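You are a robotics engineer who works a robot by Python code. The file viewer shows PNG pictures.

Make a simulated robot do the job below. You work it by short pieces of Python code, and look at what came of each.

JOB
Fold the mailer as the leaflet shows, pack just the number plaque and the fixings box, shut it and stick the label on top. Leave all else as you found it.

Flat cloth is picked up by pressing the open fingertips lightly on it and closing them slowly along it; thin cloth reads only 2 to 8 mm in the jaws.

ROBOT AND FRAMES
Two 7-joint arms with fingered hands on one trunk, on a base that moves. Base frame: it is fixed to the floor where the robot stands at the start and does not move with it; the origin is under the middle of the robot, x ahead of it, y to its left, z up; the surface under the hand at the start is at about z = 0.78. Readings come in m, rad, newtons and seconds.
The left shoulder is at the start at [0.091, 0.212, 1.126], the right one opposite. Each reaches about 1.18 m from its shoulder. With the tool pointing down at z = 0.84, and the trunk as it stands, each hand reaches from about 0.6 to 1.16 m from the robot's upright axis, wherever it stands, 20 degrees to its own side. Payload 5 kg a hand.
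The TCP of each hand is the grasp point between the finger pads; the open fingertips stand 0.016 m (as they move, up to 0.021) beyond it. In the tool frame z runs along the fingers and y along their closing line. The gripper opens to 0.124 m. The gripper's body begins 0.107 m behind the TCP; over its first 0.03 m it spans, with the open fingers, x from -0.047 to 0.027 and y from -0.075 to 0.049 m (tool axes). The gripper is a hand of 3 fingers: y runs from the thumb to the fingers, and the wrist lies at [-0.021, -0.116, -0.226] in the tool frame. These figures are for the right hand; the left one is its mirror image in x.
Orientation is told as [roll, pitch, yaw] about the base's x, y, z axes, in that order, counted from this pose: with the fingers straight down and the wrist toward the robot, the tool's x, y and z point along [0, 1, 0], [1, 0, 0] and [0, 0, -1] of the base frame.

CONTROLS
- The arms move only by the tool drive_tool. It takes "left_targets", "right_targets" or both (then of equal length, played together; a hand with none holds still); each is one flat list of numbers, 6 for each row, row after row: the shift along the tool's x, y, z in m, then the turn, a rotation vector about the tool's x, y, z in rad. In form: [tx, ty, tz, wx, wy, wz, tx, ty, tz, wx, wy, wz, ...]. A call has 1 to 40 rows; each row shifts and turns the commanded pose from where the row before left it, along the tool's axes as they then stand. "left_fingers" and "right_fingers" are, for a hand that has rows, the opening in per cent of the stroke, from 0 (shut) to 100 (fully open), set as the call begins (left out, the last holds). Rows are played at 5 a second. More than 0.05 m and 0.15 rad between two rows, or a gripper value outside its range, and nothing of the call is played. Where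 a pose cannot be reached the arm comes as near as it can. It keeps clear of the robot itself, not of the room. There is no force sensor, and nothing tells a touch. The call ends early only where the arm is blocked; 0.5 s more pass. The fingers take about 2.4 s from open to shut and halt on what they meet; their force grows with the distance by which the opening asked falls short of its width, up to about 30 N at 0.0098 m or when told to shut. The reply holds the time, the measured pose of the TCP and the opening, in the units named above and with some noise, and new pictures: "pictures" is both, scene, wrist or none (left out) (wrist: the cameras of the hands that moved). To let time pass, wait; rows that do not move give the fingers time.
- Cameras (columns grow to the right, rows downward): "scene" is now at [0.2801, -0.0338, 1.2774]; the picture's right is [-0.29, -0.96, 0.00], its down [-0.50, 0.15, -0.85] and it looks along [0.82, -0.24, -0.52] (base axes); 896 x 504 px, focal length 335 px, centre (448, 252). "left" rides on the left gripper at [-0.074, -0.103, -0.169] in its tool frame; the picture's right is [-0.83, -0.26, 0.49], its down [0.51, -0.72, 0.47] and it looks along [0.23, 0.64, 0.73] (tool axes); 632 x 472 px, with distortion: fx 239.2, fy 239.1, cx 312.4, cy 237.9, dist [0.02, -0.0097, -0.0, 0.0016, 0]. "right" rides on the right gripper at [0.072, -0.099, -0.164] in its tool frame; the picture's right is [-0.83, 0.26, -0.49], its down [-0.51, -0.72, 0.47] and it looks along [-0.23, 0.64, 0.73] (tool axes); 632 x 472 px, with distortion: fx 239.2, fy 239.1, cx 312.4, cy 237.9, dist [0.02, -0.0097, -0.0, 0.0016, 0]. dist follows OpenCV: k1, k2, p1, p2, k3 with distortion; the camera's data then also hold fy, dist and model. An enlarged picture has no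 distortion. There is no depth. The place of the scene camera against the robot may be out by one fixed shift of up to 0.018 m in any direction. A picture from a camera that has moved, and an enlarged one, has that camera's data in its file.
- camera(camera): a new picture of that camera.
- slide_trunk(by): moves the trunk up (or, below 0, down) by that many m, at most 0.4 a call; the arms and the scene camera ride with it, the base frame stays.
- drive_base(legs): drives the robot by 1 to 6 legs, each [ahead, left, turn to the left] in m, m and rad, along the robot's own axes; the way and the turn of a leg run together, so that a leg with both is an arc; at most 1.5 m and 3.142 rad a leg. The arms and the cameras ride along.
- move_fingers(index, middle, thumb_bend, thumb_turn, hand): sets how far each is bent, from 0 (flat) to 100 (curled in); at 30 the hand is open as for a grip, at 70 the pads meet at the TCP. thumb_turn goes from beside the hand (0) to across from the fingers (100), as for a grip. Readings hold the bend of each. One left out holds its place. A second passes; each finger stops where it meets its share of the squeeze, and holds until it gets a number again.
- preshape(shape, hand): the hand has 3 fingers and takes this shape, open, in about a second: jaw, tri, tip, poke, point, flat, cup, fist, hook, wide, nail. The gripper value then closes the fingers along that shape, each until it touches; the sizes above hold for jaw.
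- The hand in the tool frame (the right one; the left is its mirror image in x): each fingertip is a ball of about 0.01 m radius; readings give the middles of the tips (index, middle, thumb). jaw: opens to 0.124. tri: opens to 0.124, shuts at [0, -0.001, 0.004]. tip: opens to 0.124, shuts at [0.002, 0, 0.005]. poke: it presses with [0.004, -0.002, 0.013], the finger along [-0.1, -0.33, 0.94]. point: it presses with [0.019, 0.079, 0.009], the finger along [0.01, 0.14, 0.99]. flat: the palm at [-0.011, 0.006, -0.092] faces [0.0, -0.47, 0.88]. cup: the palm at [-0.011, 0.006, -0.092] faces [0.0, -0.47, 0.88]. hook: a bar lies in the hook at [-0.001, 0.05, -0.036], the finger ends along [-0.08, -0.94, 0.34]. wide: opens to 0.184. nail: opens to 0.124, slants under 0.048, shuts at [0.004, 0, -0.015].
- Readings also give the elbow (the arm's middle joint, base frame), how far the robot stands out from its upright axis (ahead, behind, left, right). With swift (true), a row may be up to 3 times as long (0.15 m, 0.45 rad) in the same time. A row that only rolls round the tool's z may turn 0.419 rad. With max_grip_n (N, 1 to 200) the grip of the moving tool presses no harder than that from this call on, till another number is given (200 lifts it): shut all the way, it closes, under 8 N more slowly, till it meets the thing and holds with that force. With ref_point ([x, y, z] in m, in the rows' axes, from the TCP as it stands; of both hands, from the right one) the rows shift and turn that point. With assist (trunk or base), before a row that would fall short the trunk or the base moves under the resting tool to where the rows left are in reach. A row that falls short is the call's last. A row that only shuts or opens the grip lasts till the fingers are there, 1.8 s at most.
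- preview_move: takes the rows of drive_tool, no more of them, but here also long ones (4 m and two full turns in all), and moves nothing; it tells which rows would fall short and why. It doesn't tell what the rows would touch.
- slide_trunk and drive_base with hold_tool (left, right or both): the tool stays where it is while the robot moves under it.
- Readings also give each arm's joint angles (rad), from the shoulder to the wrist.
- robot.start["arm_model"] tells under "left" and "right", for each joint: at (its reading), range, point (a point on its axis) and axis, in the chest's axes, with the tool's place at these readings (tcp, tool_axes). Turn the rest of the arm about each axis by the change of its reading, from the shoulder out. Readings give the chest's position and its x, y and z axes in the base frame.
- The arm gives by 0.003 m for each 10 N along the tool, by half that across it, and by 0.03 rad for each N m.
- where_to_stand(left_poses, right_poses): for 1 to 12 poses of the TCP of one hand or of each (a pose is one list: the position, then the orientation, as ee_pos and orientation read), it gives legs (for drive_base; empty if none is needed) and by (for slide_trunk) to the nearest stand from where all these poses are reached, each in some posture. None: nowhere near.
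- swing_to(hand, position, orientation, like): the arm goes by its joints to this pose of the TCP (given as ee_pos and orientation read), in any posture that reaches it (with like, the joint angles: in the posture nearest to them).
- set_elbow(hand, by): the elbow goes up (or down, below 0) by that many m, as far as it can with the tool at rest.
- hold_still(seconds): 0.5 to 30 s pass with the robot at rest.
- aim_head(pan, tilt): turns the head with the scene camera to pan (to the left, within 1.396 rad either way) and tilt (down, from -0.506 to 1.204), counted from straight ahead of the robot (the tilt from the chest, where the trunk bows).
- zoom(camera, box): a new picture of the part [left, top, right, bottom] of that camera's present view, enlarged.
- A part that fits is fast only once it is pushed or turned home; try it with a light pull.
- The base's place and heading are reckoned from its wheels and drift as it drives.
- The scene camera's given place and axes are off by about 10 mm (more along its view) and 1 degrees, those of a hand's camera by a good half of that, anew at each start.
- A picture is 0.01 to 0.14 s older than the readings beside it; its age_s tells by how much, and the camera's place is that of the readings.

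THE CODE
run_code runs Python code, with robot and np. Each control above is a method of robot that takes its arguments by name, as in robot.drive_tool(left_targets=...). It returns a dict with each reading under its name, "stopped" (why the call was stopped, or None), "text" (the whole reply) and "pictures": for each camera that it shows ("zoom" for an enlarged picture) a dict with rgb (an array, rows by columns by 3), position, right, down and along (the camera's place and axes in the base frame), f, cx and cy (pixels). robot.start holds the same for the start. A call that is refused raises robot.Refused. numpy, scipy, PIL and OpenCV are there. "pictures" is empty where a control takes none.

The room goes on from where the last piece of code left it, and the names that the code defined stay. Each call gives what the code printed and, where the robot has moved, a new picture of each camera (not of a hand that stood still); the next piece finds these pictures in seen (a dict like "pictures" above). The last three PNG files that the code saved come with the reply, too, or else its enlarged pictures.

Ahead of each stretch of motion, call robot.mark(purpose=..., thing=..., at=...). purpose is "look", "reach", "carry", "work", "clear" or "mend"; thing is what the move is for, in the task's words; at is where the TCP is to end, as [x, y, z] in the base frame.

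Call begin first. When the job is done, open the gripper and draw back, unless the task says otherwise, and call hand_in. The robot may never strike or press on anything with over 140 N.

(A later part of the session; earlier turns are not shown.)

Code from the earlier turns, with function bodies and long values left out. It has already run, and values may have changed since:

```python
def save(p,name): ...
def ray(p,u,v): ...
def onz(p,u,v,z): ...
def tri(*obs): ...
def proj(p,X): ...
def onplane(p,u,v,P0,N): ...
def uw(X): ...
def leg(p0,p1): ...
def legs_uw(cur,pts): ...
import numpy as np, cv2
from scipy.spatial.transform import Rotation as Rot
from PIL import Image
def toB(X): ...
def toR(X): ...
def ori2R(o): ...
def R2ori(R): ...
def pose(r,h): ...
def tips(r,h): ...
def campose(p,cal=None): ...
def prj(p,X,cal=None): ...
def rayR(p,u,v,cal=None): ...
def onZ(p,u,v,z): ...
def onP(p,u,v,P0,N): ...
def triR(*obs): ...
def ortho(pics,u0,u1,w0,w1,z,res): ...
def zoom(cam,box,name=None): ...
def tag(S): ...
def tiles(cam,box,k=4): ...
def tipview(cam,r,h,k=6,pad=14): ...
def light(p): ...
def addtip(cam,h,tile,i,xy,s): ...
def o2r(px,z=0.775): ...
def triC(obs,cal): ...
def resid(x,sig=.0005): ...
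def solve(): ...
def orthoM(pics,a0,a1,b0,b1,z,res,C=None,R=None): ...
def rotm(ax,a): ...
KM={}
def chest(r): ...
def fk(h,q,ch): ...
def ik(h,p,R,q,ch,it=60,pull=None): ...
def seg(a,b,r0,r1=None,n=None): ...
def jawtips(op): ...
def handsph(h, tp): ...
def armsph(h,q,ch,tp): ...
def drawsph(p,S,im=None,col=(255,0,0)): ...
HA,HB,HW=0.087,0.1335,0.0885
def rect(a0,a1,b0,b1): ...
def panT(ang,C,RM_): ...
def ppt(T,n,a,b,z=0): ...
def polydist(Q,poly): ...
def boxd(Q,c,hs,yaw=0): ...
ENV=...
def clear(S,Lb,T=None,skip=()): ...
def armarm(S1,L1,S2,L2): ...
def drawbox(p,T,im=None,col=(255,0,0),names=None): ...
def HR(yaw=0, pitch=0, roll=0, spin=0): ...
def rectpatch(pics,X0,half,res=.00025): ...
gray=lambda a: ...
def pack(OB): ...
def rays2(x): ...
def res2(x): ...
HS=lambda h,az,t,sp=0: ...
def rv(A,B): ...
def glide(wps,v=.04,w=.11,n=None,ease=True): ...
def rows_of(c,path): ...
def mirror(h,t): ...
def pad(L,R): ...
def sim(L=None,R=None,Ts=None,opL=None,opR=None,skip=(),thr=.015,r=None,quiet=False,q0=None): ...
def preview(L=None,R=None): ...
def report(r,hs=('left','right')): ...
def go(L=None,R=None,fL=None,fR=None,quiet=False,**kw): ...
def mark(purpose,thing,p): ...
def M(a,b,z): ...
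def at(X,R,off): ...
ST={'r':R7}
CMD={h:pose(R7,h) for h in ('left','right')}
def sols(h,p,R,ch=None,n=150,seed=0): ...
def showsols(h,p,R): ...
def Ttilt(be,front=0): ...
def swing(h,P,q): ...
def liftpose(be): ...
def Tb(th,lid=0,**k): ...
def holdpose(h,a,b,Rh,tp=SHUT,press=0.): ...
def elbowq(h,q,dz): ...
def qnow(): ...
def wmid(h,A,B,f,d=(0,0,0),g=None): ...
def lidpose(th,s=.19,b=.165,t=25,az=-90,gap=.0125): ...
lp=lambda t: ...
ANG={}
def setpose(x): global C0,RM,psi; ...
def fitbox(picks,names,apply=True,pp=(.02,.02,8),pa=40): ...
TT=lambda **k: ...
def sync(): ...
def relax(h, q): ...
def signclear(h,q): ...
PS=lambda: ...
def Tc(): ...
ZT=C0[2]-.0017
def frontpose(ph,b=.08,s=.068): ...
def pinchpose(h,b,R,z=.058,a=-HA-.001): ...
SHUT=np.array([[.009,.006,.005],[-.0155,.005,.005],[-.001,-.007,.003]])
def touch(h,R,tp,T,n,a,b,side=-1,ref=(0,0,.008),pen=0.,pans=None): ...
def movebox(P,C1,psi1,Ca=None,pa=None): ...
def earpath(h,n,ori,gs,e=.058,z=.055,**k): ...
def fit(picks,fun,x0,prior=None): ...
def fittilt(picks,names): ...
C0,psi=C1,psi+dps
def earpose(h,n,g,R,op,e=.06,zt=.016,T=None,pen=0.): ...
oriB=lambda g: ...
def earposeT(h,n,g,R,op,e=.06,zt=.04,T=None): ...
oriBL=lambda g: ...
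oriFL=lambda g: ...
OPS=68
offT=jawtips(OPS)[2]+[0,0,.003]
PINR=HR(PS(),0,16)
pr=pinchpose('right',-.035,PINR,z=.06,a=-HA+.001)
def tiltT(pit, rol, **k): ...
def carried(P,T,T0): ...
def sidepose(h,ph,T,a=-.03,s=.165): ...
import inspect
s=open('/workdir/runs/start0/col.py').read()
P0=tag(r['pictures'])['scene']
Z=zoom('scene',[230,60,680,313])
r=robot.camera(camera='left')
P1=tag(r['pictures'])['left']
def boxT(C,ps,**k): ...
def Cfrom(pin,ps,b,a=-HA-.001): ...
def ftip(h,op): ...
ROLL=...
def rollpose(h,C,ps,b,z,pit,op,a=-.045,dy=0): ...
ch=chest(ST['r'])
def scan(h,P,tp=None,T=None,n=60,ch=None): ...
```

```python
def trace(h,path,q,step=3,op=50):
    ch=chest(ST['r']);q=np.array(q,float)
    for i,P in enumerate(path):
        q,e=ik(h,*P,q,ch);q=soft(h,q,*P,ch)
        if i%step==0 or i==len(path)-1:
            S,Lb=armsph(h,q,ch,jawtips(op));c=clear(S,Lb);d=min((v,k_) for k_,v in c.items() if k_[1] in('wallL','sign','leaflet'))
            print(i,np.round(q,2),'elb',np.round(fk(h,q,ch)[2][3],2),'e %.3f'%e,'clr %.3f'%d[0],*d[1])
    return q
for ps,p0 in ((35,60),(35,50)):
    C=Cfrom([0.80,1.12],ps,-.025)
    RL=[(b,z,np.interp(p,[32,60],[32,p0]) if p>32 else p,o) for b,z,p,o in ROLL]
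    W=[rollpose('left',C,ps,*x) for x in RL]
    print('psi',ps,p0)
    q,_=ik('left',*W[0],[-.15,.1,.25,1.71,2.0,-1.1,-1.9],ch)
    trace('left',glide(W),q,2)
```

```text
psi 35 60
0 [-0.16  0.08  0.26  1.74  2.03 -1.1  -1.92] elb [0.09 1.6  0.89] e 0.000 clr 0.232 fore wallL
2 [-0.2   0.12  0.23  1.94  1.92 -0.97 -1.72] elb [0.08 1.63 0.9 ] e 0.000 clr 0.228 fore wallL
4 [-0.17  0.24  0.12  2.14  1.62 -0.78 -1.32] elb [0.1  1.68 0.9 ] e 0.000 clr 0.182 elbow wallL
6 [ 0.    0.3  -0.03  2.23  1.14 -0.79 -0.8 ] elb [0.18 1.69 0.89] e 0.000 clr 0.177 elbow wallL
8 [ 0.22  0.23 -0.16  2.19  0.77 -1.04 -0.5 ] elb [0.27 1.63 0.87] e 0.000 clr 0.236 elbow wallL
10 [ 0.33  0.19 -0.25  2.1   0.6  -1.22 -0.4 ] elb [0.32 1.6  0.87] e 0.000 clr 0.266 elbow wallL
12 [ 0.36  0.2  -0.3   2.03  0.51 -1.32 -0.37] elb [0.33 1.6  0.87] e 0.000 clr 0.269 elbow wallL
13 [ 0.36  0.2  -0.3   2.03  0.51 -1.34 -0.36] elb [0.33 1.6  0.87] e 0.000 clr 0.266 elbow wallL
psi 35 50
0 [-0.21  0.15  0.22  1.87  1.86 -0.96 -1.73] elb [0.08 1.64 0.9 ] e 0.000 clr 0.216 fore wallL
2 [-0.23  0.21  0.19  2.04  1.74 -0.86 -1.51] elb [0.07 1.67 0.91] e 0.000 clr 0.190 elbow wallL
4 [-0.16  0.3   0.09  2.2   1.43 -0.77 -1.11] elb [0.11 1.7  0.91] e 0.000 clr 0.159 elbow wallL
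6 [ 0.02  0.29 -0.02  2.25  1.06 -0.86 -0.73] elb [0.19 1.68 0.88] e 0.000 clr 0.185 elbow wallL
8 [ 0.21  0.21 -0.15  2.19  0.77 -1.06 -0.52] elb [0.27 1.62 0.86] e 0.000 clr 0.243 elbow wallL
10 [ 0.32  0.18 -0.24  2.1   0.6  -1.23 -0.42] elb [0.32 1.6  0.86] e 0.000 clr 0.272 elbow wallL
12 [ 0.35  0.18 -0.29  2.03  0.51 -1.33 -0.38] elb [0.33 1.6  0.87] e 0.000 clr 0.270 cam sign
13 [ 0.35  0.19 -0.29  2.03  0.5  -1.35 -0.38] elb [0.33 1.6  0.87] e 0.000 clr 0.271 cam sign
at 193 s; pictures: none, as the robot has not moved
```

```python
BP=-.016;PS1=31
RR=HR(PS(),0,14);pr=pinchpose('right',BP,RR,z=.058,a=-HA+.001)
pin1=np.array([0.785,1.135]);C1=Cfrom(pin1,PS1,BP,a=-HA+.001)
pr1=movebox(pr,C1,np.radians(PS1))
print(pr[0],pr1[0],C1)
ROLL=[(.296,-.022,55,50),(.294,0.0,55,50),(.283,.045,53,50),(.255,.092,49,50),(.212,.128,45,50),(.16,.148,40,50),(.109,.147,32,50),(.083,.129,25,50),(.069,.1005,18,50),(.075,.069,12,42),(.092,.043,8,22),(.1165,.03,5,0)]
Lpre=rollpose('left',C1,PS1,.365,-.015,55,50)
qa=qnow()['left'];qb,_=ik('left',*Lpre,[-.15,.1,.25,1.71,2.0,-1.1,-1.9],ch);print(np.round(qb,2))
for t in np.linspace(0,1,9):
    x,R_,P,A=fk('left',qa+(qb-qa)*t,ch);print(np.round(x,3),np.round(P[5],2))
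def jpath(h,qa,qb,n=12,dz=None):
    out=[]
    for t in np.linspace(0,1,n+1):
        x,R_,P,A=fk(h,qa+(qb-qa)*t,chest(ST['r']));out.append((x+(dz(t) if dz else 0),R_))
    return out
for name,wp in (('joint',jpath('left',qa,qb,8)),('plain',[CMD['left'],(np.array([.68,1.49,.89]),CMD['left'][1]@Rot.from_rotvec(rv(CMD['left'][1],Lpre[1])*.5).as_matrix()),Lpre])):
    wp[0]=CMD['left'];wp[-1]=Lpre
    print(name);trace('left',glide(wp),qa,3)
# clearances of the blank's corners while it turns
for t in np.linspace(0,1,6):
    ps=PS()+(PS1-PS())*t;pin=pr[0][:2]*(1-t)+pr1[0][:2]*t;Ct=Cfrom(pin+(RR@[0,0,.008])[:2],ps,BP,a=-HA+.001);T=boxT(Ct,ps)
    Q=np.array([ppt(T,'inn'+s,a,sg*.319) for s,sg in(('L',1),('R',-1)) for a in np.linspace(-.0815,.0815,9)])
    print('%.0f'%ps,{n:round(float(boxd(Q,*ENV[n]).min()),3) for n in('plaque','strip','driver')},np.round(Q[0,:2],3))
```

```text
[0.774  1.1217 0.8456] [0.786  1.1333 0.8456] [0.8505 1.193  0.7798]
[-0.22  0.2   0.33  1.75  2.05 -1.18 -1.85]
[0.823 1.417 0.873] [0.63 1.47 1.03]
[0.775 1.405 0.808] [0.64 1.5  1.  ]
[0.722 1.399 0.765] [0.63 1.53 0.97]
[0.674 1.399 0.74 ] [0.63 1.56 0.93]
[0.636 1.404 0.728] [0.61 1.59 0.9 ]
[0.61  1.415 0.722] [0.59 1.63 0.86]
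[0.598 1.433 0.723] [0.57 1.66 0.83]
[0.598 1.462 0.727] [0.53 1.7  0.8 ]
[0.605 1.506 0.736] [0.49 1.73 0.77]
joint
0 [ 0.21  0.41 -0.24  2.17 -0.01 -1.25  1.86] elb [0.28 1.71 0.89] e 0.000 clr 0.156 elbow wallL
3 [ 0.21  0.54 -0.31  2.14  0.2  -1.19  1.69] elb [0.29 1.76 0.92] e 0.000 clr 0.104 elbow wallL
6 [ 0.21  0.68 -0.39  2.09  0.44 -1.06  1.46] elb [0.3  1.82 0.95] e 0.000 clr 0.052 elbow wallL
9 [ 0.22  0.82 -0.5   2.04  0.69 -0.86  1.15] elb [0.32 1.86 0.99] e 0.000 clr 0.008 elbow wallL
12 [ 0.25  0.94 -0.63  1.99  0.98 -0.61  0.73] elb [0.33 1.9  1.03] e 0.000 clr -0.025 elbow wallL
15 [ 0.29  1.04 -0.79  1.94  1.5  -0.35  0.03] elb [0.34 1.92 1.07] e 0.000 clr -0.048 elbow wallL
18 [ 0.05  0.95 -0.52  1.89  2.05 -0.44 -0.88] elb [0.28 1.91 1.04] e 0.000 clr -0.041 elbow wallL
21 [-0.14  0.75 -0.22  1.83  2.22 -0.65 -1.41] elb [0.19 1.87 1.  ] e 0.000 clr -0.003 elbow wallL
24 [-0.25  0.57 -0.01  1.79  2.32 -0.83 -1.82] elb [0.12 1.81 0.97] e 0.000 clr 0.046 elbow wallL
27 [-0.28  0.46  0.1   1.75  2.37 -0.95 -2.05] elb [0.09 1.78 0.95] e 0.000 clr 0.081 elbow wallL
plain
0 [ 0.2   0.42 -0.24  2.19 -0.03 -1.23  1.87] elb [0.28 1.71 0.89] e 0.000 clr 0.154 elbow wallL
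3 [ 0.01  0.56 -0.21  2.28 -0.09 -0.96  1.81] elb [0.22 1.79 0.93] e 0.000 clr 0.077 elbow wallL
6 [-0.2   0.67 -0.13  2.31 -0.24 -0.61  1.78] elb [0.16 1.84 0.98] e 0.000 clr 0.017 elbow wallL
9 [-0.36  0.69 -0.03  2.28 -0.42 -0.26  1.73] elb [0.11 1.86 1.02] e 0.000 clr -0.002 elbow wallL
12 [-0.43  0.62  0.07  2.19 -0.58  0.12  1.62] elb [0.07 1.84 1.02] e 0.000 clr 0.014 elbow wallL
15 [-0.4   0.52  0.12  2.03 -0.67  0.51  1.42] elb [0.06 1.81 0.99] e 0.000 clr 0.049 elbow wallL
18 [-0.31  0.48  0.11  1.82 -0.73  0.85  1.16] elb [0.08 1.79 0.97] e 0.000 clr 0.071 elbow wallL
20 [-0.28  0.48  0.09  1.75 -0.75  0.93  1.08] elb [0.1  1.78 0.96] e 0.000 clr 0.075 elbow wallL
8 {'plaque': 0.06, 'strip': 0.031, 'driver': 0.161} [0.729 1.456]
13 {'plaque': 0.049, 'strip': 0.043, 'driver': 0.188} [0.705 1.453]
17 {'plaque': 0.035, 'strip': 0.053, 'driver': 0.215} [0.682 1.449]
22 {'plaque': 0.03, 'strip': 0.061, 'driver': 0.241} [0.66  1.443]
26 {'plaque': 0.046, 'strip': 0.065, 'driver': 0.266} [0.638 1.435]
31 {'plaque': 0.071, 'strip': 0.067, 'driver': 0.29} [0.617 1.425]
at 193 s; pictures: none, as the robot has not moved
```

```python
def swivel(h,q,wt):
    ch=chest(ST['r']);q=np.array(q,float);x,R,P,A=fk(h,q,ch)
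    for i in range(300):
        _,_,P,A=fk(h,q,ch)
        if abs(P[3][1]-wt)<.004: break
        J=np.concatenate([np.cross(A,x-P),A],1).T;n=np.linalg.svd(J)[2][-1];g=sum(n[j]*np.cross(A[j],P[3]-P[j])[1] for j in range(3))
        q,_=ik(h,x,R,q+n*np.sign(g)*np.sign(wt-P[3][1])*.015,ch)
    return q
for wt in (1.65,1.6,1.55,1.5,1.45):
    q=swivel('left',qa,wt);print(wt,np.round(q,2),np.round(fk('left',q,ch)[2][3],3))
qs=swivel('left',qa,1.55)
for p0 in (55,45):
  Lpre=rollpose('left',C1,PS1,.365,-.012,p0,50)
  for mid in ((np.array([.70,1.47,.86]),HR(-45,25,-15)),(np.array([.68,1.49,.85]),HR(-35,30,-25))):
    print(p0,'mid');trace('left',glide([CMD['left'],mid,Lpre]),qs,3)
```

```text
1.65 [ 0.18  0.27 -0.15  2.18 -0.05 -1.24  1.73] [0.259 1.652 0.87 ]
1.6 [ 0.17  0.15 -0.07  2.18 -0.06 -1.23  1.59] [0.244 1.601 0.86 ]
1.55 [ 0.16  0.04 -0.    2.18 -0.07 -1.22  1.47] [0.233 1.552 0.856]
1.5 [ 0.17 -0.07  0.06  2.18 -0.08 -1.21  1.34] [0.226 1.502 0.856]
1.45 [ 0.18 -0.18  0.13  2.18 -0.08 -1.2   1.22] [0.224 1.453 0.862]
55 mid
0 [ 0.17  0.06 -0.    2.17 -0.05 -1.22  1.45] elb [0.24 1.56 0.86] e 0.000 clr 0.297 tip leaflet
3 [ 0.13  0.22 -0.04  2.17  0.11 -1.05  1.29] elb [0.23 1.64 0.87] e 0.000 clr 0.227 elbow wallL
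6 [ 0.09  0.43 -0.08  2.16  0.3  -0.85  1.11] elb [0.24 1.73 0.9 ] e 0.000 clr 0.131 elbow wallL
9 [ 0.06  0.68 -0.15  2.14  0.49 -0.63  0.91] elb [0.25 1.83 0.96] e 0.000 clr 0.036 elbow wallL
12 [ 0.07  0.96 -0.29  2.13  0.66 -0.38  0.71] elb [0.29 1.91 1.05] e 0.000 clr -0.046 elbow wallL
15 [ 0.25  1.24 -0.61  2.12  0.82 -0.13  0.48] elb [0.35 1.97 1.16] e 0.000 clr -0.094 elbow wallL
18 [ 0.39  1.35 -0.91  2.1   0.85  0.18  0.24] elb [0.36 1.98 1.21] e 0.000 clr -0.106 elbow wallL
21 [ 0.21  1.23 -0.97  1.86  0.66  0.7   0.07] elb [0.33 1.96 1.14] e 0.000 clr -0.093 elbow wallL
23 [ 0.18  1.16 -0.99  1.75  0.59  0.86  0.05] elb [0.32 1.95 1.12] e 0.000 clr -0.082 elbow wallL
55 mid
0 [ 0.16  0.06 -0.    2.18 -0.05 -1.22  1.45] elb [0.23 1.56 0.86] e 0.000 clr 0.298 tip leaflet
3 [ 0.08  0.24 -0.01  2.19  0.14 -1.    1.29] elb [0.21 1.65 0.87] e 0.000 clr 0.211 elbow wallL
6 [-0.01  0.48 -0.04  2.18  0.35 -0.72  1.11] elb [0.2  1.76 0.92] e 0.000 clr 0.101 elbow wallL
9 [-0.08  0.77 -0.11  2.15  0.53 -0.41  0.93] elb [0.22 1.87 1.  ] e 0.000 clr -0.005 elbow wallL
12 [-0.08  1.08 -0.28  2.12  0.61 -0.09  0.79] elb [0.27 1.95 1.1 ] e 0.000 clr -0.082 elbow wallL
15 [ 0.09  1.31 -0.58  2.08  0.52  0.17  0.73] elb [0.33 1.98 1.19] e 0.000 clr -0.110 elbow wallL
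18 [-0.12  1.15 -0.49  1.94  0.38  0.51  0.45] elb [0.27 1.96 1.13] e 0.000 clr -0.095 elbow wallL
21 [-0.12  1.02 -0.54  1.75  0.24  0.77  0.32] elb [0.24 1.93 1.08] e 0.000 clr -0.069 elbow wallL
45 mid
0 [ 0.17  0.06 -0.    2.17 -0.05 -1.22  1.45] elb [0.24 1.56 0.86] e 0.000 clr 0.297 tip leaflet
3 [ 0.13  0.22 -0.04  2.17  0.11 -1.06  1.29] elb [0.23 1.64 0.87] e 0.000 clr 0.228 elbow wallL
6 [ 0.1   0.43 -0.08  2.15  0.3  -0.86  1.11] elb [0.24 1.73 0.9 ] e 0.000 clr 0.135 elbow wallL
9 [ 0.07  0.67 -0.15  2.14  0.49 -0.64  0.92] elb [0.25 1.83 0.96] e 0.000 clr 0.041 elbow wallL
12 [ 0.08  0.94 -0.29  2.13  0.66 -0.4   0.72] elb [0.29 1.91 1.04] e 0.000 clr -0.041 elbow wallL
15 [ 0.24  1.22 -0.59  2.12  0.82 -0.15  0.49] elb [0.35 1.96 1.15] e 0.000 clr -0.091 elbow wallL
18 [ 0.42  1.36 -0.94  2.11  0.86  0.14  0.23] elb [0.37 1.98 1.21] e 0.000 clr -0.107 elbow wallL
21 [ 0.19  1.26 -0.98  1.9   0.69  0.61  0.01] elb [0.33 1.97 1.16] e 0.000 clr -0.099 elbow wallL
22 [ 0.18  1.25 -0.98  1.88  0.67  0.64  0.  ] elb [0.33 1.97 1.15] e 0.000 clr -0.098 elbow wallL
45 mid
0 [ 0.17  0.06 -0.    2.18 -0.05 -1.22  1.45] elb [0.24 1.56 0.86] e 0.000 clr 0.297 tip leaflet
3 [ 0.1   0.23 -0.01  2.18  0.13 -1.01  1.3 ] elb [0.22 1.65 0.87] e 0.000 clr 0.219 elbow wallL
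6 [ 0.02  0.45 -0.04  2.17  0.33 -0.76  1.12] elb [0.21 1.75 0.91] e 0.000 clr 0.115 elbow wallL
9 [-0.05  0.72 -0.11  2.15  0.51 -0.46  0.95] elb [0.22 1.85 0.98] e 0.000 clr 0.011 elbow wallL
12 [-0.07  1.02 -0.25  2.12  0.62 -0.15  0.8 ] elb [0.26 1.94 1.08] e 0.000 clr -0.070 elbow wallL
15 [ 0.05  1.28 -0.52  2.09  0.57  0.13  0.73] elb [0.32 1.98 1.18] e 0.000 clr -0.107 elbow wallL
18 [-0.1   1.22 -0.49  2.01  0.42  0.36  0.48] elb [0.29 1.97 1.15] e 0.000 clr -0.105 elbow wallL
21 [-0.15  1.11 -0.52  1.88  0.28  0.55  0.32] elb [0.25 1.96 1.11] e 0.000 clr -0.090 elbow wallL
at 193 s; pictures: none, as the robot has not moved
```

```python
Lpre=rollpose('left',C1,PS1,.365,-.012,50,50)
for q_ in (qa,qs):
  for mids in ([(np.array([.76,1.45,.85]),HR(-35,10,-15)),(np.array([.67,1.48,.83]),HR(-59,25,0))],):
    print('mid');trace('left',glide([CMD['left']]+mids+[Lpre]),q_,3)
for pit,P_ in ((35,(.62,1.50,.87)),(45,(.61,1.51,.86))):
    Pt=(np.array(P_),HR(PS1-90,pit,0));qt,_=ik('left',*Pt,[-.15,.2,.15,2.0,1.6,-.9,-1.4],ch);qt=swivel('left',qt,1.62);print(pit,np.round(qt,2))
    for t in np.linspace(0,1,7):
        q=qa+(qt-qa)*t;S,Lb=armsph('left',q,ch,jawtips(40));c=clear(S,Lb,TT());print(np.round(fk('left',q,ch)[0],3),sorted([(round(v,3),str(k[0]),k[1]) for k,v in c.items()])[:2])
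    trace('left',glide([Pt,Lpre]),qt,3)
```

```text
mid
0 [ 0.22  0.42 -0.24  2.17 -0.02 -1.24  1.86] elb [0.29 1.71 0.89] e 0.000 clr 0.156 elbow wallL
3 [ 0.23  0.57 -0.28  2.16  0.11 -1.09  1.69] elb [0.3  1.77 0.93] e 0.000 clr 0.094 elbow wallL
6 [ 0.26  0.75 -0.36  2.14  0.26 -0.92  1.49] elb [0.33 1.84 0.97] e 0.000 clr 0.032 elbow wallL
9 [ 0.33  0.92 -0.47  2.12  0.42 -0.75  1.25] elb [0.36 1.89 1.03] e 0.000 clr -0.017 elbow wallL
12 [ 0.45  1.07 -0.64  2.1   0.61 -0.6   0.96] elb [0.39 1.92 1.09] e 0.000 clr -0.048 elbow wallL
15 [ 0.62  1.17 -0.84  2.09  0.84 -0.52  0.56] elb [0.41 1.94 1.14] e 0.000 clr -0.064 elbow wallL
18 [ 0.53  1.29 -0.9   2.14  0.77 -0.23  0.34] elb [0.39 1.97 1.18] e 0.000 clr -0.092 elbow wallL
21 [ 0.12  1.31 -0.69  2.11  0.57  0.16  0.23] elb [0.33 1.98 1.19] e 0.000 clr -0.109 elbow wallL
24 [-0.01  1.16 -0.71  1.85  0.46  0.65  0.16] elb [0.29 1.96 1.12] e 0.000 clr -0.091 elbow wallL
25 [-0.01  1.14 -0.72  1.82  0.45  0.7   0.16] elb [0.28 1.96 1.12] e 0.000 clr -0.088 elbow wallL
mid
0 [ 0.17  0.06 -0.    2.17 -0.05 -1.23  1.45] elb [0.24 1.56 0.86] e 0.000 clr 0.297 tip leaflet
3 [ 0.16  0.22 -0.04  2.16  0.13 -1.14  1.28] elb [0.25 1.64 0.87] e 0.000 clr 0.229 elbow wallL
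6 [ 0.17  0.42 -0.09  2.14  0.33 -1.02  1.07] elb [0.27 1.72 0.9 ] e 0.000 clr 0.144 elbow wallL
9 [ 0.19  0.62 -0.16  2.12  0.54 -0.91  0.84] elb [0.29 1.8  0.94] e 0.000 clr 0.069 elbow wallL
12 [ 0.24  0.81 -0.27  2.1   0.74 -0.8   0.58] elb [0.33 1.86 0.99] e 0.000 clr 0.009 elbow wallL
15 [ 0.31  0.96 -0.4   2.09  0.94 -0.74  0.27] elb [0.36 1.9  1.05] e 0.000 clr -0.029 elbow wallL
18 [ 0.17  1.12 -0.44  2.14  1.07 -0.41 -0.08] elb [0.33 1.95 1.11] e 0.000 clr -0.077 elbow wallL
21 [ 0.59  1.39 -1.23  2.11  1.07  0.26 -0.21] elb [0.38 1.98 1.22] e 0.000 clr -0.107 elbow wallL
24 [ 0.5   1.27 -1.37  1.85  0.82  0.79 -0.11] elb [0.37 1.96 1.16] e 0.000 clr -0.090 elbow wallL
25 [ 0.49  1.25 -1.37  1.82  0.8   0.83 -0.1 ] elb [0.37 1.96 1.16] e 0.000 clr -0.087 elbow wallL
35 [-0.14  0.1   0.49  2.22  1.44 -1.33 -1.15]
[0.823 1.417 0.873] [(0.057, 'tip', 'innL'), (0.059, 'tip', 'table')]
[0.78  1.415 0.845] [(0.031, 'tip', 'innL'), (0.033, 'tip', 'table')]
[0.735 1.419 0.832] [(0.02, 'tip', 'innL'), (0.022, 'tip', 'table')]
[0.694 1.43  0.831] [(0.023, 'tip', 'innL'), (0.024, 'tip', 'table')]
[0.66  1.448 0.837] [(0.038, 'tip', 'table'), (0.047, 'tip', 'innL')]
[0.636 1.471 0.849] [(0.066, 'tip', 'table'), (0.076, 'fing', 'table')]
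[0.62 1.5  0.87] [(0.1, 'tip', 'table'), (0.107, 'thumb', 'table')]
0 [-0.14  0.09  0.49  2.2   1.46 -1.32 -1.19] elb [0.1  1.62 0.89] e 0.000 clr 0.188 fore wallL
3 [-0.15  0.01  0.52  1.93  1.68 -1.34 -1.57] elb [0.08 1.58 0.89] e 0.000 clr 0.173 wrist wallL
5 [-0.14  0.    0.53  1.82  1.75 -1.37 -1.68] elb [0.09 1.58 0.89] e 0.000 clr 0.169 wrist wallL
45 [-0.19  0.09  0.52  2.13  1.67 -1.28 -1.35]
[0.823 1.417 0.873] [(0.057, 'tip', 'innL'), (0.059, 'tip', 'table')]
[0.774 1.412 0.834] [(0.019, 'tip', 'innL'), (0.02, 'tip', 'table')]
[0.722 1.413 0.815] [(0.002, 'tip', 'innL'), (0.003, 'tip', 'table')]
[0.677 1.423 0.812] [(0.005, 'tip', 'table'), (0.013, 'fing', 'table')]
[0.644 1.443 0.819] [(0.027, 'tip', 'table'), (0.033, 'fing', 'table')]
[0.622 1.471 0.835] [(0.063, 'tip', 'table'), (0.07, 'fing', 'table')]
[0.61 1.51 0.86] [(0.098, 'tip', 'table'), (0.104, 'thumb', 'table')]
0 [-0.19  0.08  0.52  2.11  1.68 -1.29 -1.38] elb [0.08 1.62 0.9 ] e 0.000 clr 0.169 wrist wallL
3 [-0.16  0.03  0.5   1.85  1.77 -1.33 -1.66] elb [0.08 1.59 0.89] e 0.000 clr 0.169 wrist wallL
4 [-0.15  0.03  0.5   1.82  1.78 -1.34 -1.69] elb [0.09 1.59 0.89] e 0.000 clr 0.169 wrist wallL
at 193 s; pictures: none, as the robot has not moved
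```

```python
Lup=(CMD['left'][0]+[-.01,.005,.045],CMD['left'][1])
R=[CMD['right']]*2+glide([CMD['right'],pr],n=4);L=glide([CMD['left'],Lup],n=6)
q=sim(L,R,TT(),50,20);safe()
Pt=(np.array((.62,1.50,.87)),HR(PS1-90,35,0));qt,_=ik('left',*Pt,[-.15,.2,.15,2.0,1.6,-.9,-1.4],ch);qt=swivel('left',qt,1.65)
for t in np.linspace(0,1,7):
    q_=q['left']+(qt-q['left'])*t;S,Lb=armsph('left',q_,ch,jawtips(50));c=clear(S,Lb,TT());print(np.round(fk('left',q_,ch)[0],3),sorted([(round(v,3),str(k[0]),k[1]) for k,v in c.items()])[:1])
mark('reach','mailer front wall',pr[0])
go(L,R,fL=50,fR=18,quiet=True)
go(None,[pr],fR=0,max_grip_n=22)
mark('reach','mailer left side wall',Pt[0])
swing('left',Pt,qt)
```

```text
left rows 6 ik err 0.0001 limit margin 0.25 max step 0.03 q [ 0.24  0.42 -0.22  2.26  0.01 -1.35  1.86] elbow [0.3  1.71 0.89]
right rows 6 ik err 0.0002 limit margin 0.51 max step 0.07 q [ 1.58  0.91 -1.86  1.98  0.63 -0.65  1.29] elbow [0.42 0.71 1.24]
R/tip/front 8@0; R/thumb/front 10@0; R/fing/front 13@5
[0.815 1.424 0.917] [(0.099, 'tip', 'innL')]
[0.77  1.418 0.88 ] [(0.065, 'tip', 'innL')]
[0.724 1.419 0.859] [(0.046, 'tip', 'innL')]
[0.683 1.429 0.85 ] [(0.043, 'tip', 'innL')]
[0.652 1.447 0.849] [(0.052, 'tip', 'table')]
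[0.632 1.47  0.855] [(0.075, 'tip', 'table')]
[0.62 1.5  0.87] [(0.1, 'tip', 'table')]
left pos [0.814  1.4225 0.9171] err mm [-1.4 -1.9  0.6] rot [ 0.  -0.5  0.3] w 0.0595 bend [50.0, 50.0, 52.0, 100.0] elbow [0.29 1.71 0.89] q [ 0.23  0.42 -0.22  2.26  0.   -1.34  1.87]
   tips tool [[-8.2, 40.7, 4.2], [16.2, 41.1, 5.2], [-0.2, -40.5, 4.4]]
right pos [0.7763 1.1205 0.8474] err mm [ 2.3 -1.2  1.8] rot [-0.  -0.2  0.2] w 0.0006 bend [70.0, 70.0, 69.0, 100.0] elbow [0.42 0.71 1.24] q [ 1.59  0.91 -1.87  1.97  0.63 -0.65  1.3 ]
   tips tool [[8.7, 7.0, 4.5], [-16.0, 8.6, 4.5], [1.6, -9.7, 3.0]]
None , tilt: [-0.251, 0.848]
left pos [0.6192 1.4989 0.8691] err mm [-0.8 -1.1 -0.9] rot [0.1 0.1 0.2] w 0.0598 bend [50.0, 50.0, 52.0, 100.0] elbow [0.09 1.67 0.91] q [-0.19  0.2   0.43  2.22  1.48 -1.2  -1.14]
   tips tool [[-8.2, 40.7, 4.2], [16.2, 41.1, 5.2], [-0.2, -40.5, 4.4]]
right pos [0.7739 1.1206 0.8469] err mm [-0.2 -1.1  1.3] rot [-0.  -0.2  0. ] w 0.0011 bend [71.0, 70.0, 69.0, 100.0] elbow [0.42 0.71 1.24] q [ 1.59  0.91 -1.87  1.97  0.63 -0.65  1.3 ]
   tips tool [[8.0, 6.6, 3.9], [-16.1, 7.5, 4.0], [0.4, -9.8, 2.6]]
at 202 s; pictures: scene, right, left
```

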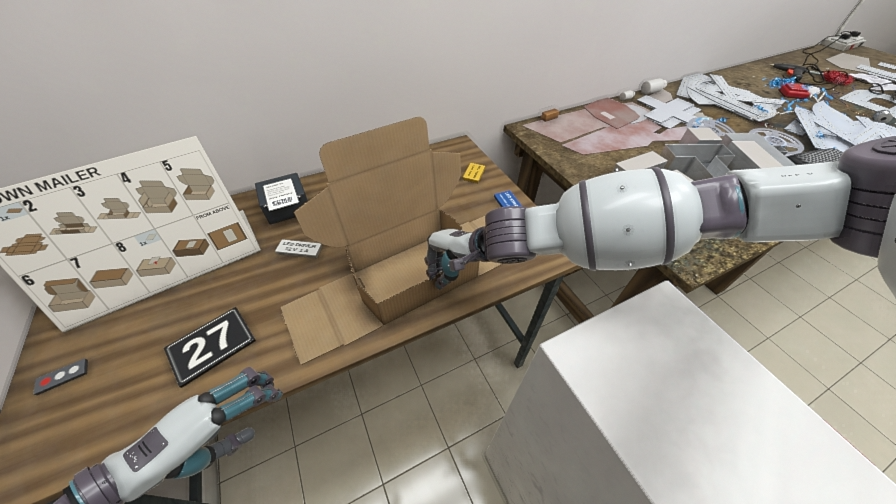

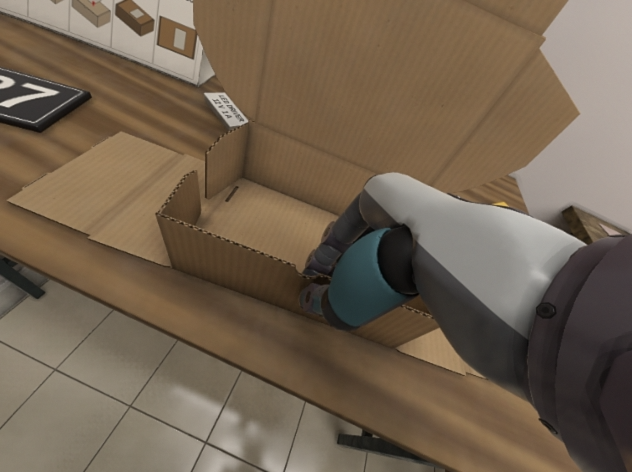

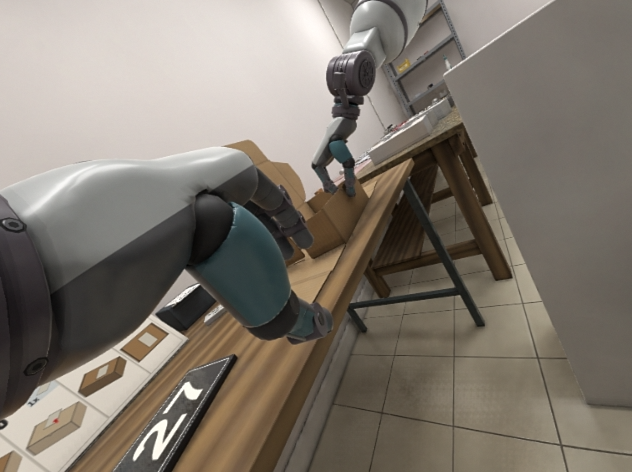

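```python
S=tag(seen)
drawbox(S['scene'],TT()).crop((250,100,560,380)).resize((930,840)).save('a.png');drawbox(S['right'],TT()).resize((1264,944)).save('b.png')
ch=chest(ST['r'])
Lpre=rollpose('left',C1,PS1,.365,-.012,50,50)
R=glide([CMD['right'],pr1],w=.06);L=glide([CMD['left'],Lpre],n=len(R))
Ts=[]
for P in R:
    Rz=P[1]@pr[1].T;ps=PS()+np.degrees(np.arctan2(Rz[1,0],Rz[0,0]));Ts.append(boxT(P[0]+Rz@(C0-pr[0]),ps))
q=sim(L,R,Ts,50,SHUT,thr=.04)
```

```text
left rows 9 ik err 0.0001 limit margin 0.30 max step 0.09 q [-0.18  0.07  0.46  1.82  1.82 -1.29 -1.7 ] elbow [0.08 1.61 0.89]
right rows 9 ik err 0.0001 limit margin 0.39 max step 0.11 q [ 1.84  0.79 -2.17  1.83  1.21 -0.31  0.61] elbow [0.48 0.74 1.31]
R/tip/front -6@7; R/fing/front -4@7; R/thumb/front -1@0; L/tip/innL 37@6
at 202 s; pictures: a.png, b.png
```

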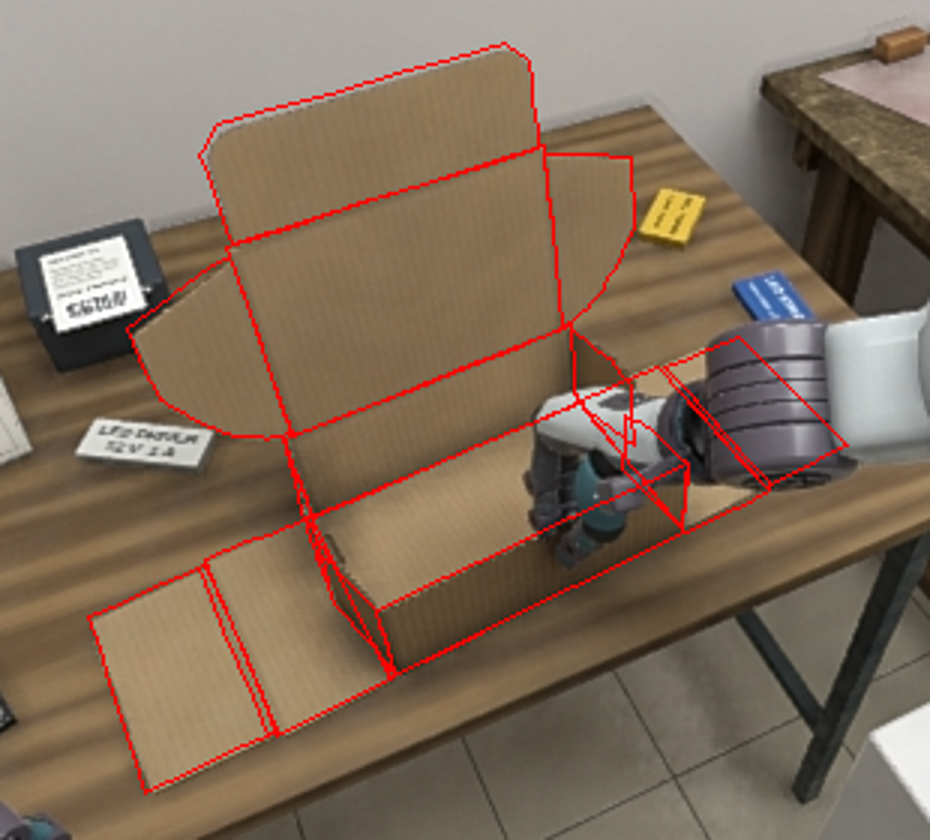

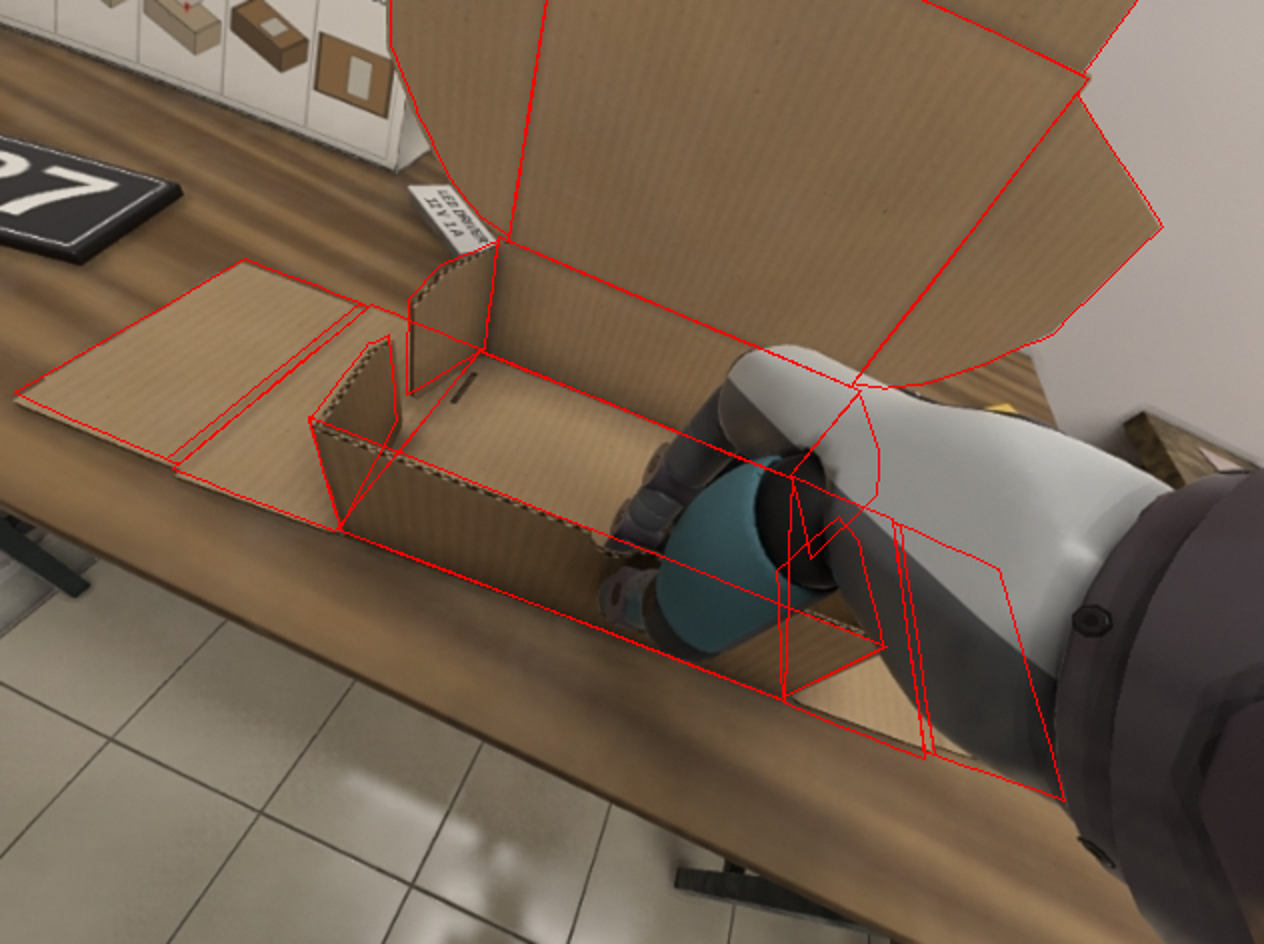

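```python
PS1=34;C1=Cfrom(pin1,PS1,BP,a=-HA+.001);pr1=movebox(pr,C1,np.radians(PS1))
Lpre=rollpose('left',C1,PS1,.37,-.012,50,50)
R=glide([CMD['right'],pr1],w=.06);L=glide([CMD['left'],Lpre],n=len(R))
q=sim(L,R,boxT(C1,PS1),50,SHUT,thr=.04,skip=('front','efL','efR','base'));safe()
mark('work','mailer (turn it so the left side wall can be lifted)',pr1[0])
go(L,R)
C0=C1.copy();psi=np.radians(PS1);RM=rotm([0,0,1],psi)
S=tag({**robot.camera(camera='scene')['pictures'],**robot.camera(camera='right')['pictures'],**robot.camera(camera='left')['pictures']})
Zs=zoom('scene',[270,190,530,400]);drawbox(Zs,TT()).save('a.png');drawbox(S['right'],TT()).resize((1264,944)).save('b.png')
```

```text
left rows 10 ik err 0.0000 limit margin 0.30 max step 0.08 q [-0.23  0.02  0.47  1.86  1.82 -1.25 -1.72] elbow [0.05 1.59 0.9 ]
right rows 10 ik err 0.0001 limit margin 0.39 max step 0.16 q [ 1.85  0.79 -2.18  1.81  1.37 -0.29  0.43] elbow [0.48 0.74 1.31]
L/tip/innL 39@6
left pos [0.5839 1.4999 0.7403] err mm [ 1.9 -2.8 -1.1] rot [ 0.1 -0.2  0.1] w 0.0598 bend [50.0, 50.0, 52.0, 100.0] elbow [0.04 1.69 0.93] q [-0.31  0.23  0.29  1.86  2.01 -1.03 -1.81]
   tips tool [[-8.2, 40.7, 4.2], [16.2, 41.1, 5.2], [-0.2, -40.5, 4.4]]
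right pos [0.7886 1.1324 0.8454] err mm [ 2.5 -1.  -0.2] rot [-0.1  0.1  0.2] w 0.001 bend [70.0, 71.0, 69.0, 100.0] elbow [0.48 0.74 1.31] q [ 1.84  0.79 -2.17  1.8   1.38 -0.3   0.41]
   tips tool [[6.2, 7.5, 5.4], [-15.3, 6.3, 3.2], [0.9, -10.0, 3.4]]
at 204 s; pictures: scene, right, left, a.png, b.png
```

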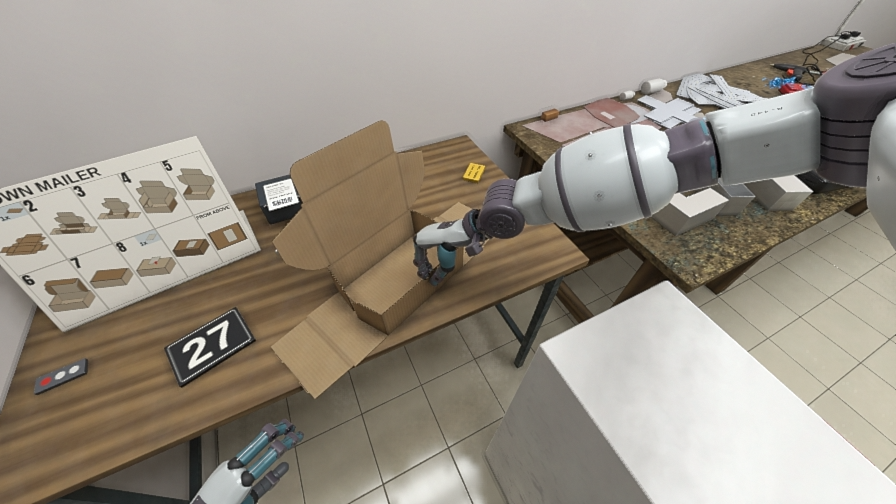

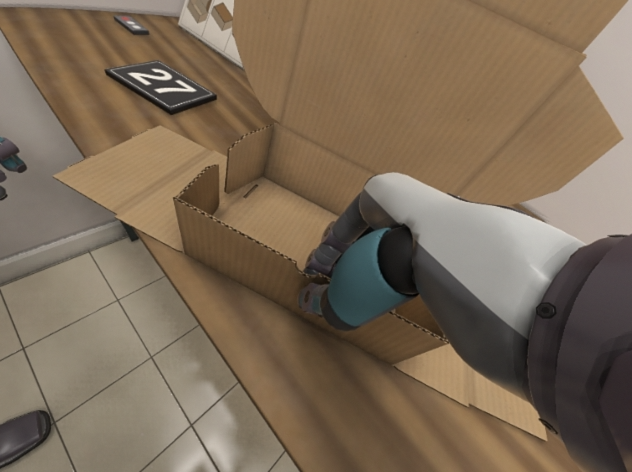

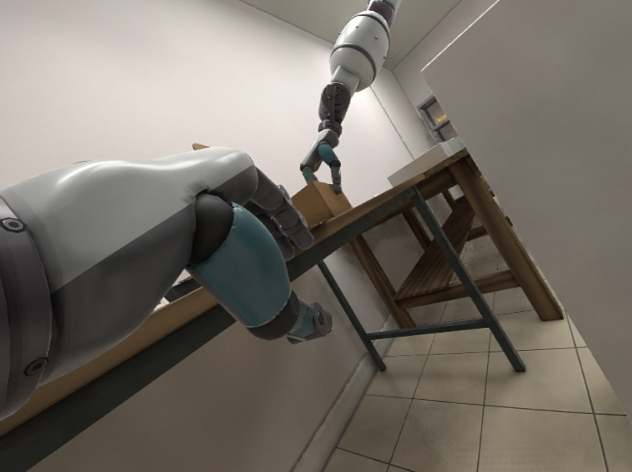

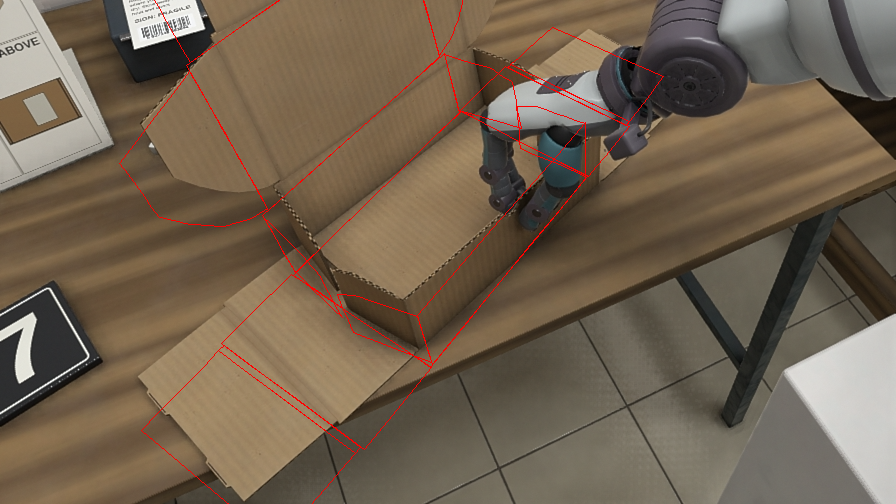

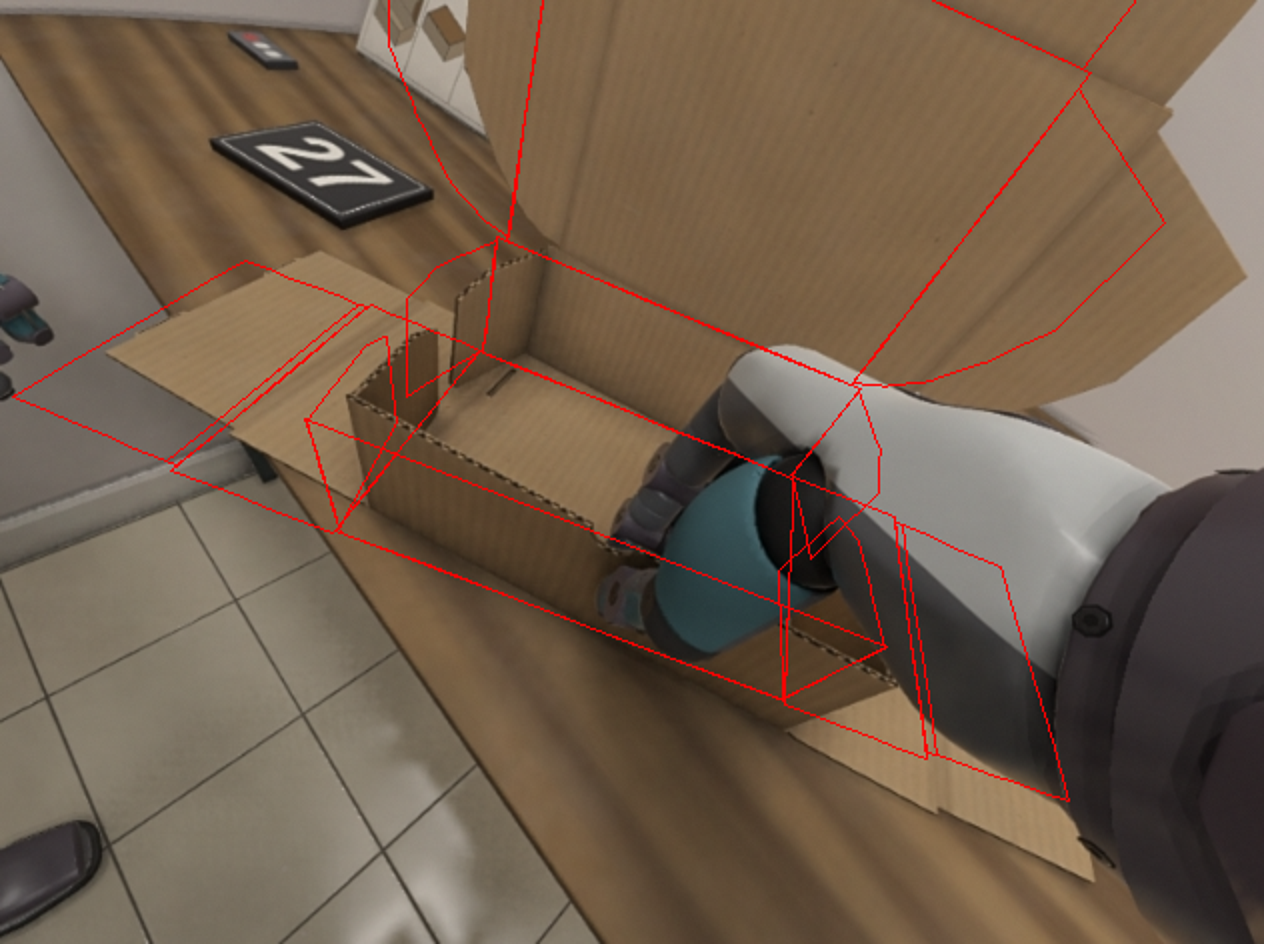

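```python
Rr=S['right']
pk=[(Zs,243,499,'innL',-.0815,.316),(Zs,138,378,'innL',.0815,.316),(Zs,407,297,'front',-HA-HW,.1305),(Zs,279,188,'back',HA+HW,.1305),(Zs,474,50,'back',HA+HW,-.1305),
(Rr,54,177,'innL',-.0815,.316),(Rr,160,125.5,'innL',.0815,.316),(Rr,174.5,199,'front',-HA-HW,.1305),(Rr,546.5,440,'innR',-.0815,-.316),(Rr,275,123.5,'back',HA+HW,.1305),(Rr,583,53,'lid',.345,-.1233)]
fitbox(pk,['front','back'],pp=(.03,.03,15))
drawbox(Zs,TT()).save('a.png');drawbox(S['right'],TT()).resize((1264,944)).save('b.png')
for uv in ((0,497),(360,410),(600,310),(880,192)): print('edge',np.round(onZ(Zs,*uv,ZT+.002),3))
print([np.round(M(a,.296,0),3) for a in (-.075,-.06,-.045,-.03)])
```

```text
fit [ 0.0116 -0.0117 -7.4344 90.3987 85.6787] res mm [2.9 0.8 2.  3.1 4.8 0.8 0.9 0.8 1.1 1.9 6.4]
C0 [0.8589 1.1847 0.7798] psi 26.6 {'back': 85.7, 'lid': -1.5, 'front': 90.4, 'flL': 0, 'efR': 94, 'ebR': 83, 'flR': -2, 'efL': 78.8, 'ebL': 79.7}
edge [0.724 1.613 0.78 ]
edge [0.685 1.327 0.78 ]
edge [0.695 1.091 0.78 ]
edge [0.711 0.753 0.78 ]
[array([0.659, 1.416, 0.78 ]), array([0.673, 1.423, 0.78 ]), array([0.686, 1.429, 0.78 ]), array([0.7  , 1.436, 0.78 ])]
at 204 s; pictures: a.png, b.png
```

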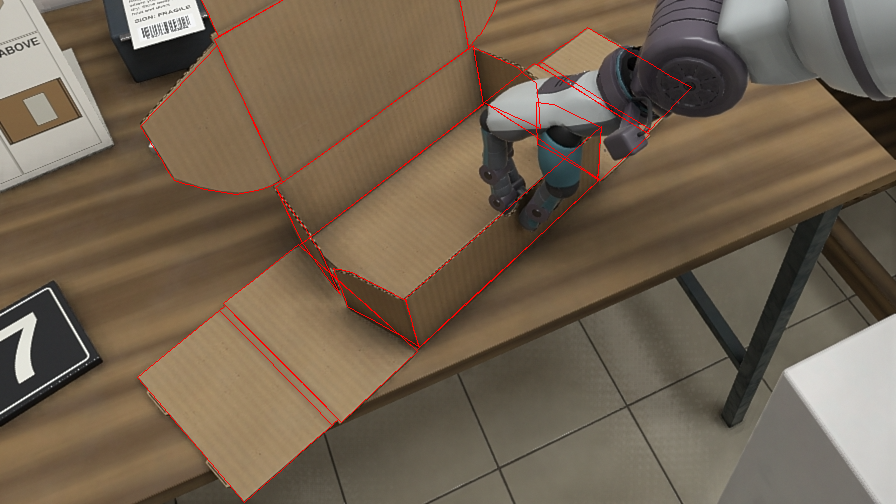

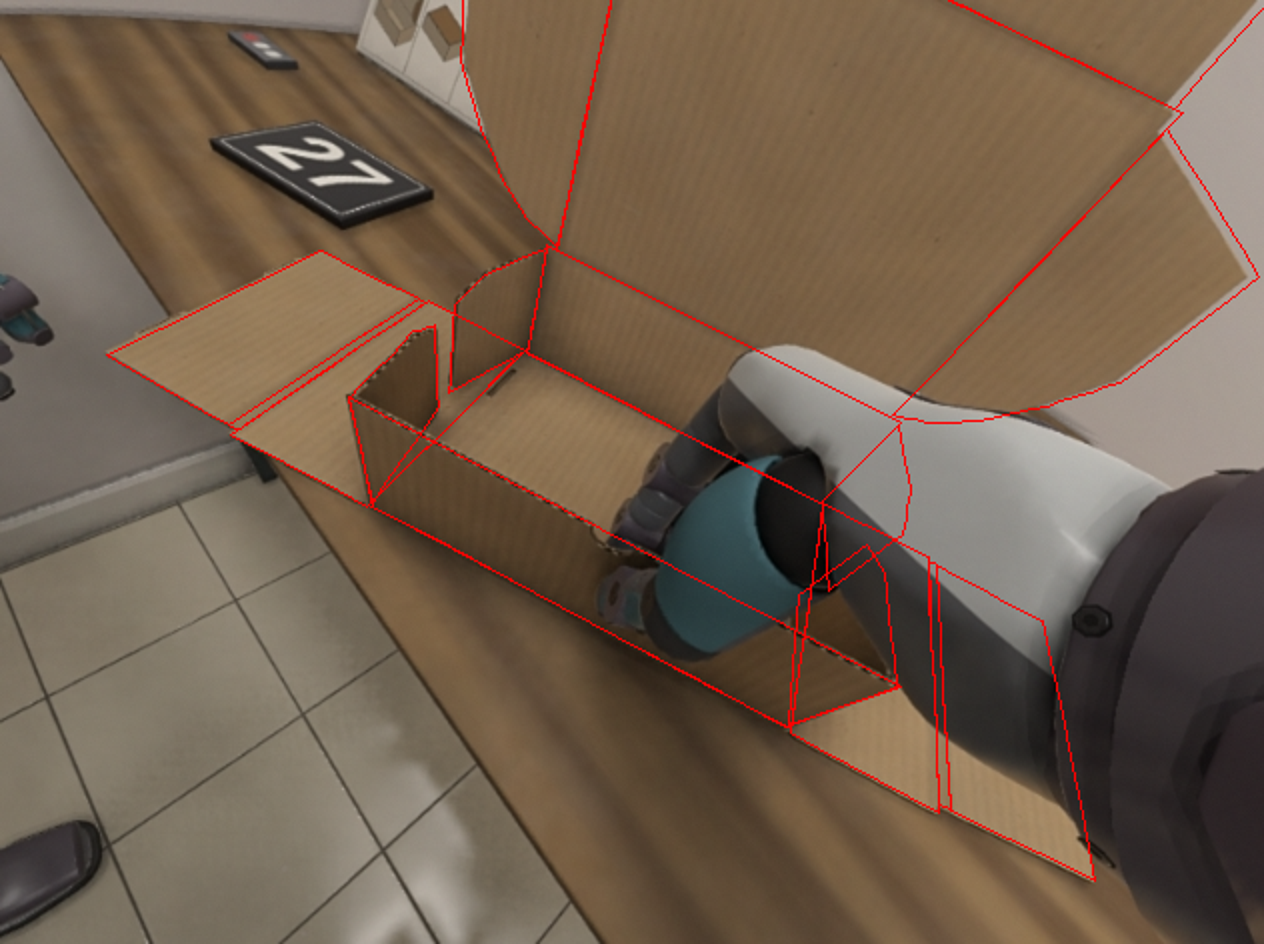

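```python
p0,Rq=CMD['right']
pa=(p0+[-.024,0.004,0],Rq);pb=(pa[0]+RM@[-.007,0,0]+[0,0,-.0025],Rq)
R=glide([CMD['right'],pa],n=3)+[(pa[0]+[0,0,-.0025],Rq),pb]
q=sim(None,R,None,50,SHUT,thr=.04);safe()
mark('work','mailer (draw it to the table edge and hold it down)',pb[0])
go(None,R)
def look(*cams):
    out={}
    for c in cams: out.update(robot.camera(camera=c)['pictures'])
    return tag(out)
C0=C0+[-.024,.004,0]
S=look('scene','right')
Zs=zoom('scene',[270,190,530,400]);drawbox(Zs,TT()).save('a.png');drawbox(S['right'],TT()).resize((1264,944)).save('b.png')
```

```text
right rows 5 ik err 0.0002 limit margin 0.40 max step 0.09 q [ 1.81  0.84 -2.15  1.89  1.21 -0.32  0.54] elbow [0.46 0.73 1.3 ]

left pos [0.5836 1.5001 0.7403] err mm [ 1.6 -2.5 -1.1] rot [ 0.2 -0.1  0.1] w 0.0598 bend [50.0, 50.0, 52.0, 100.0] elbow [0.04 1.69 0.93] q [-0.31  0.23  0.29  1.86  2.01 -1.03 -1.81]
   tips tool [[-8.2, 40.7, 4.2], [16.2, 41.1, 5.2], [-0.2, -40.5, 4.4]]
right pos [0.7575 1.1333 0.8461] err mm [ 1.7 -1.   3. ] rot [-0.3  0.1  0.1] w 0.0004 bend [70.0, 71.0, 69.0, 100.0] elbow [0.46 0.73 1.3 ] q [ 1.8   0.84 -2.13  1.88  1.22 -0.33  0.53]
   tips tool [[6.2, 7.5, 5.4], [-14.5, 7.1, 3.9], [0.9, -10.0, 3.4]]
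at 205 s; pictures: scene, right, a.png, b.png
```

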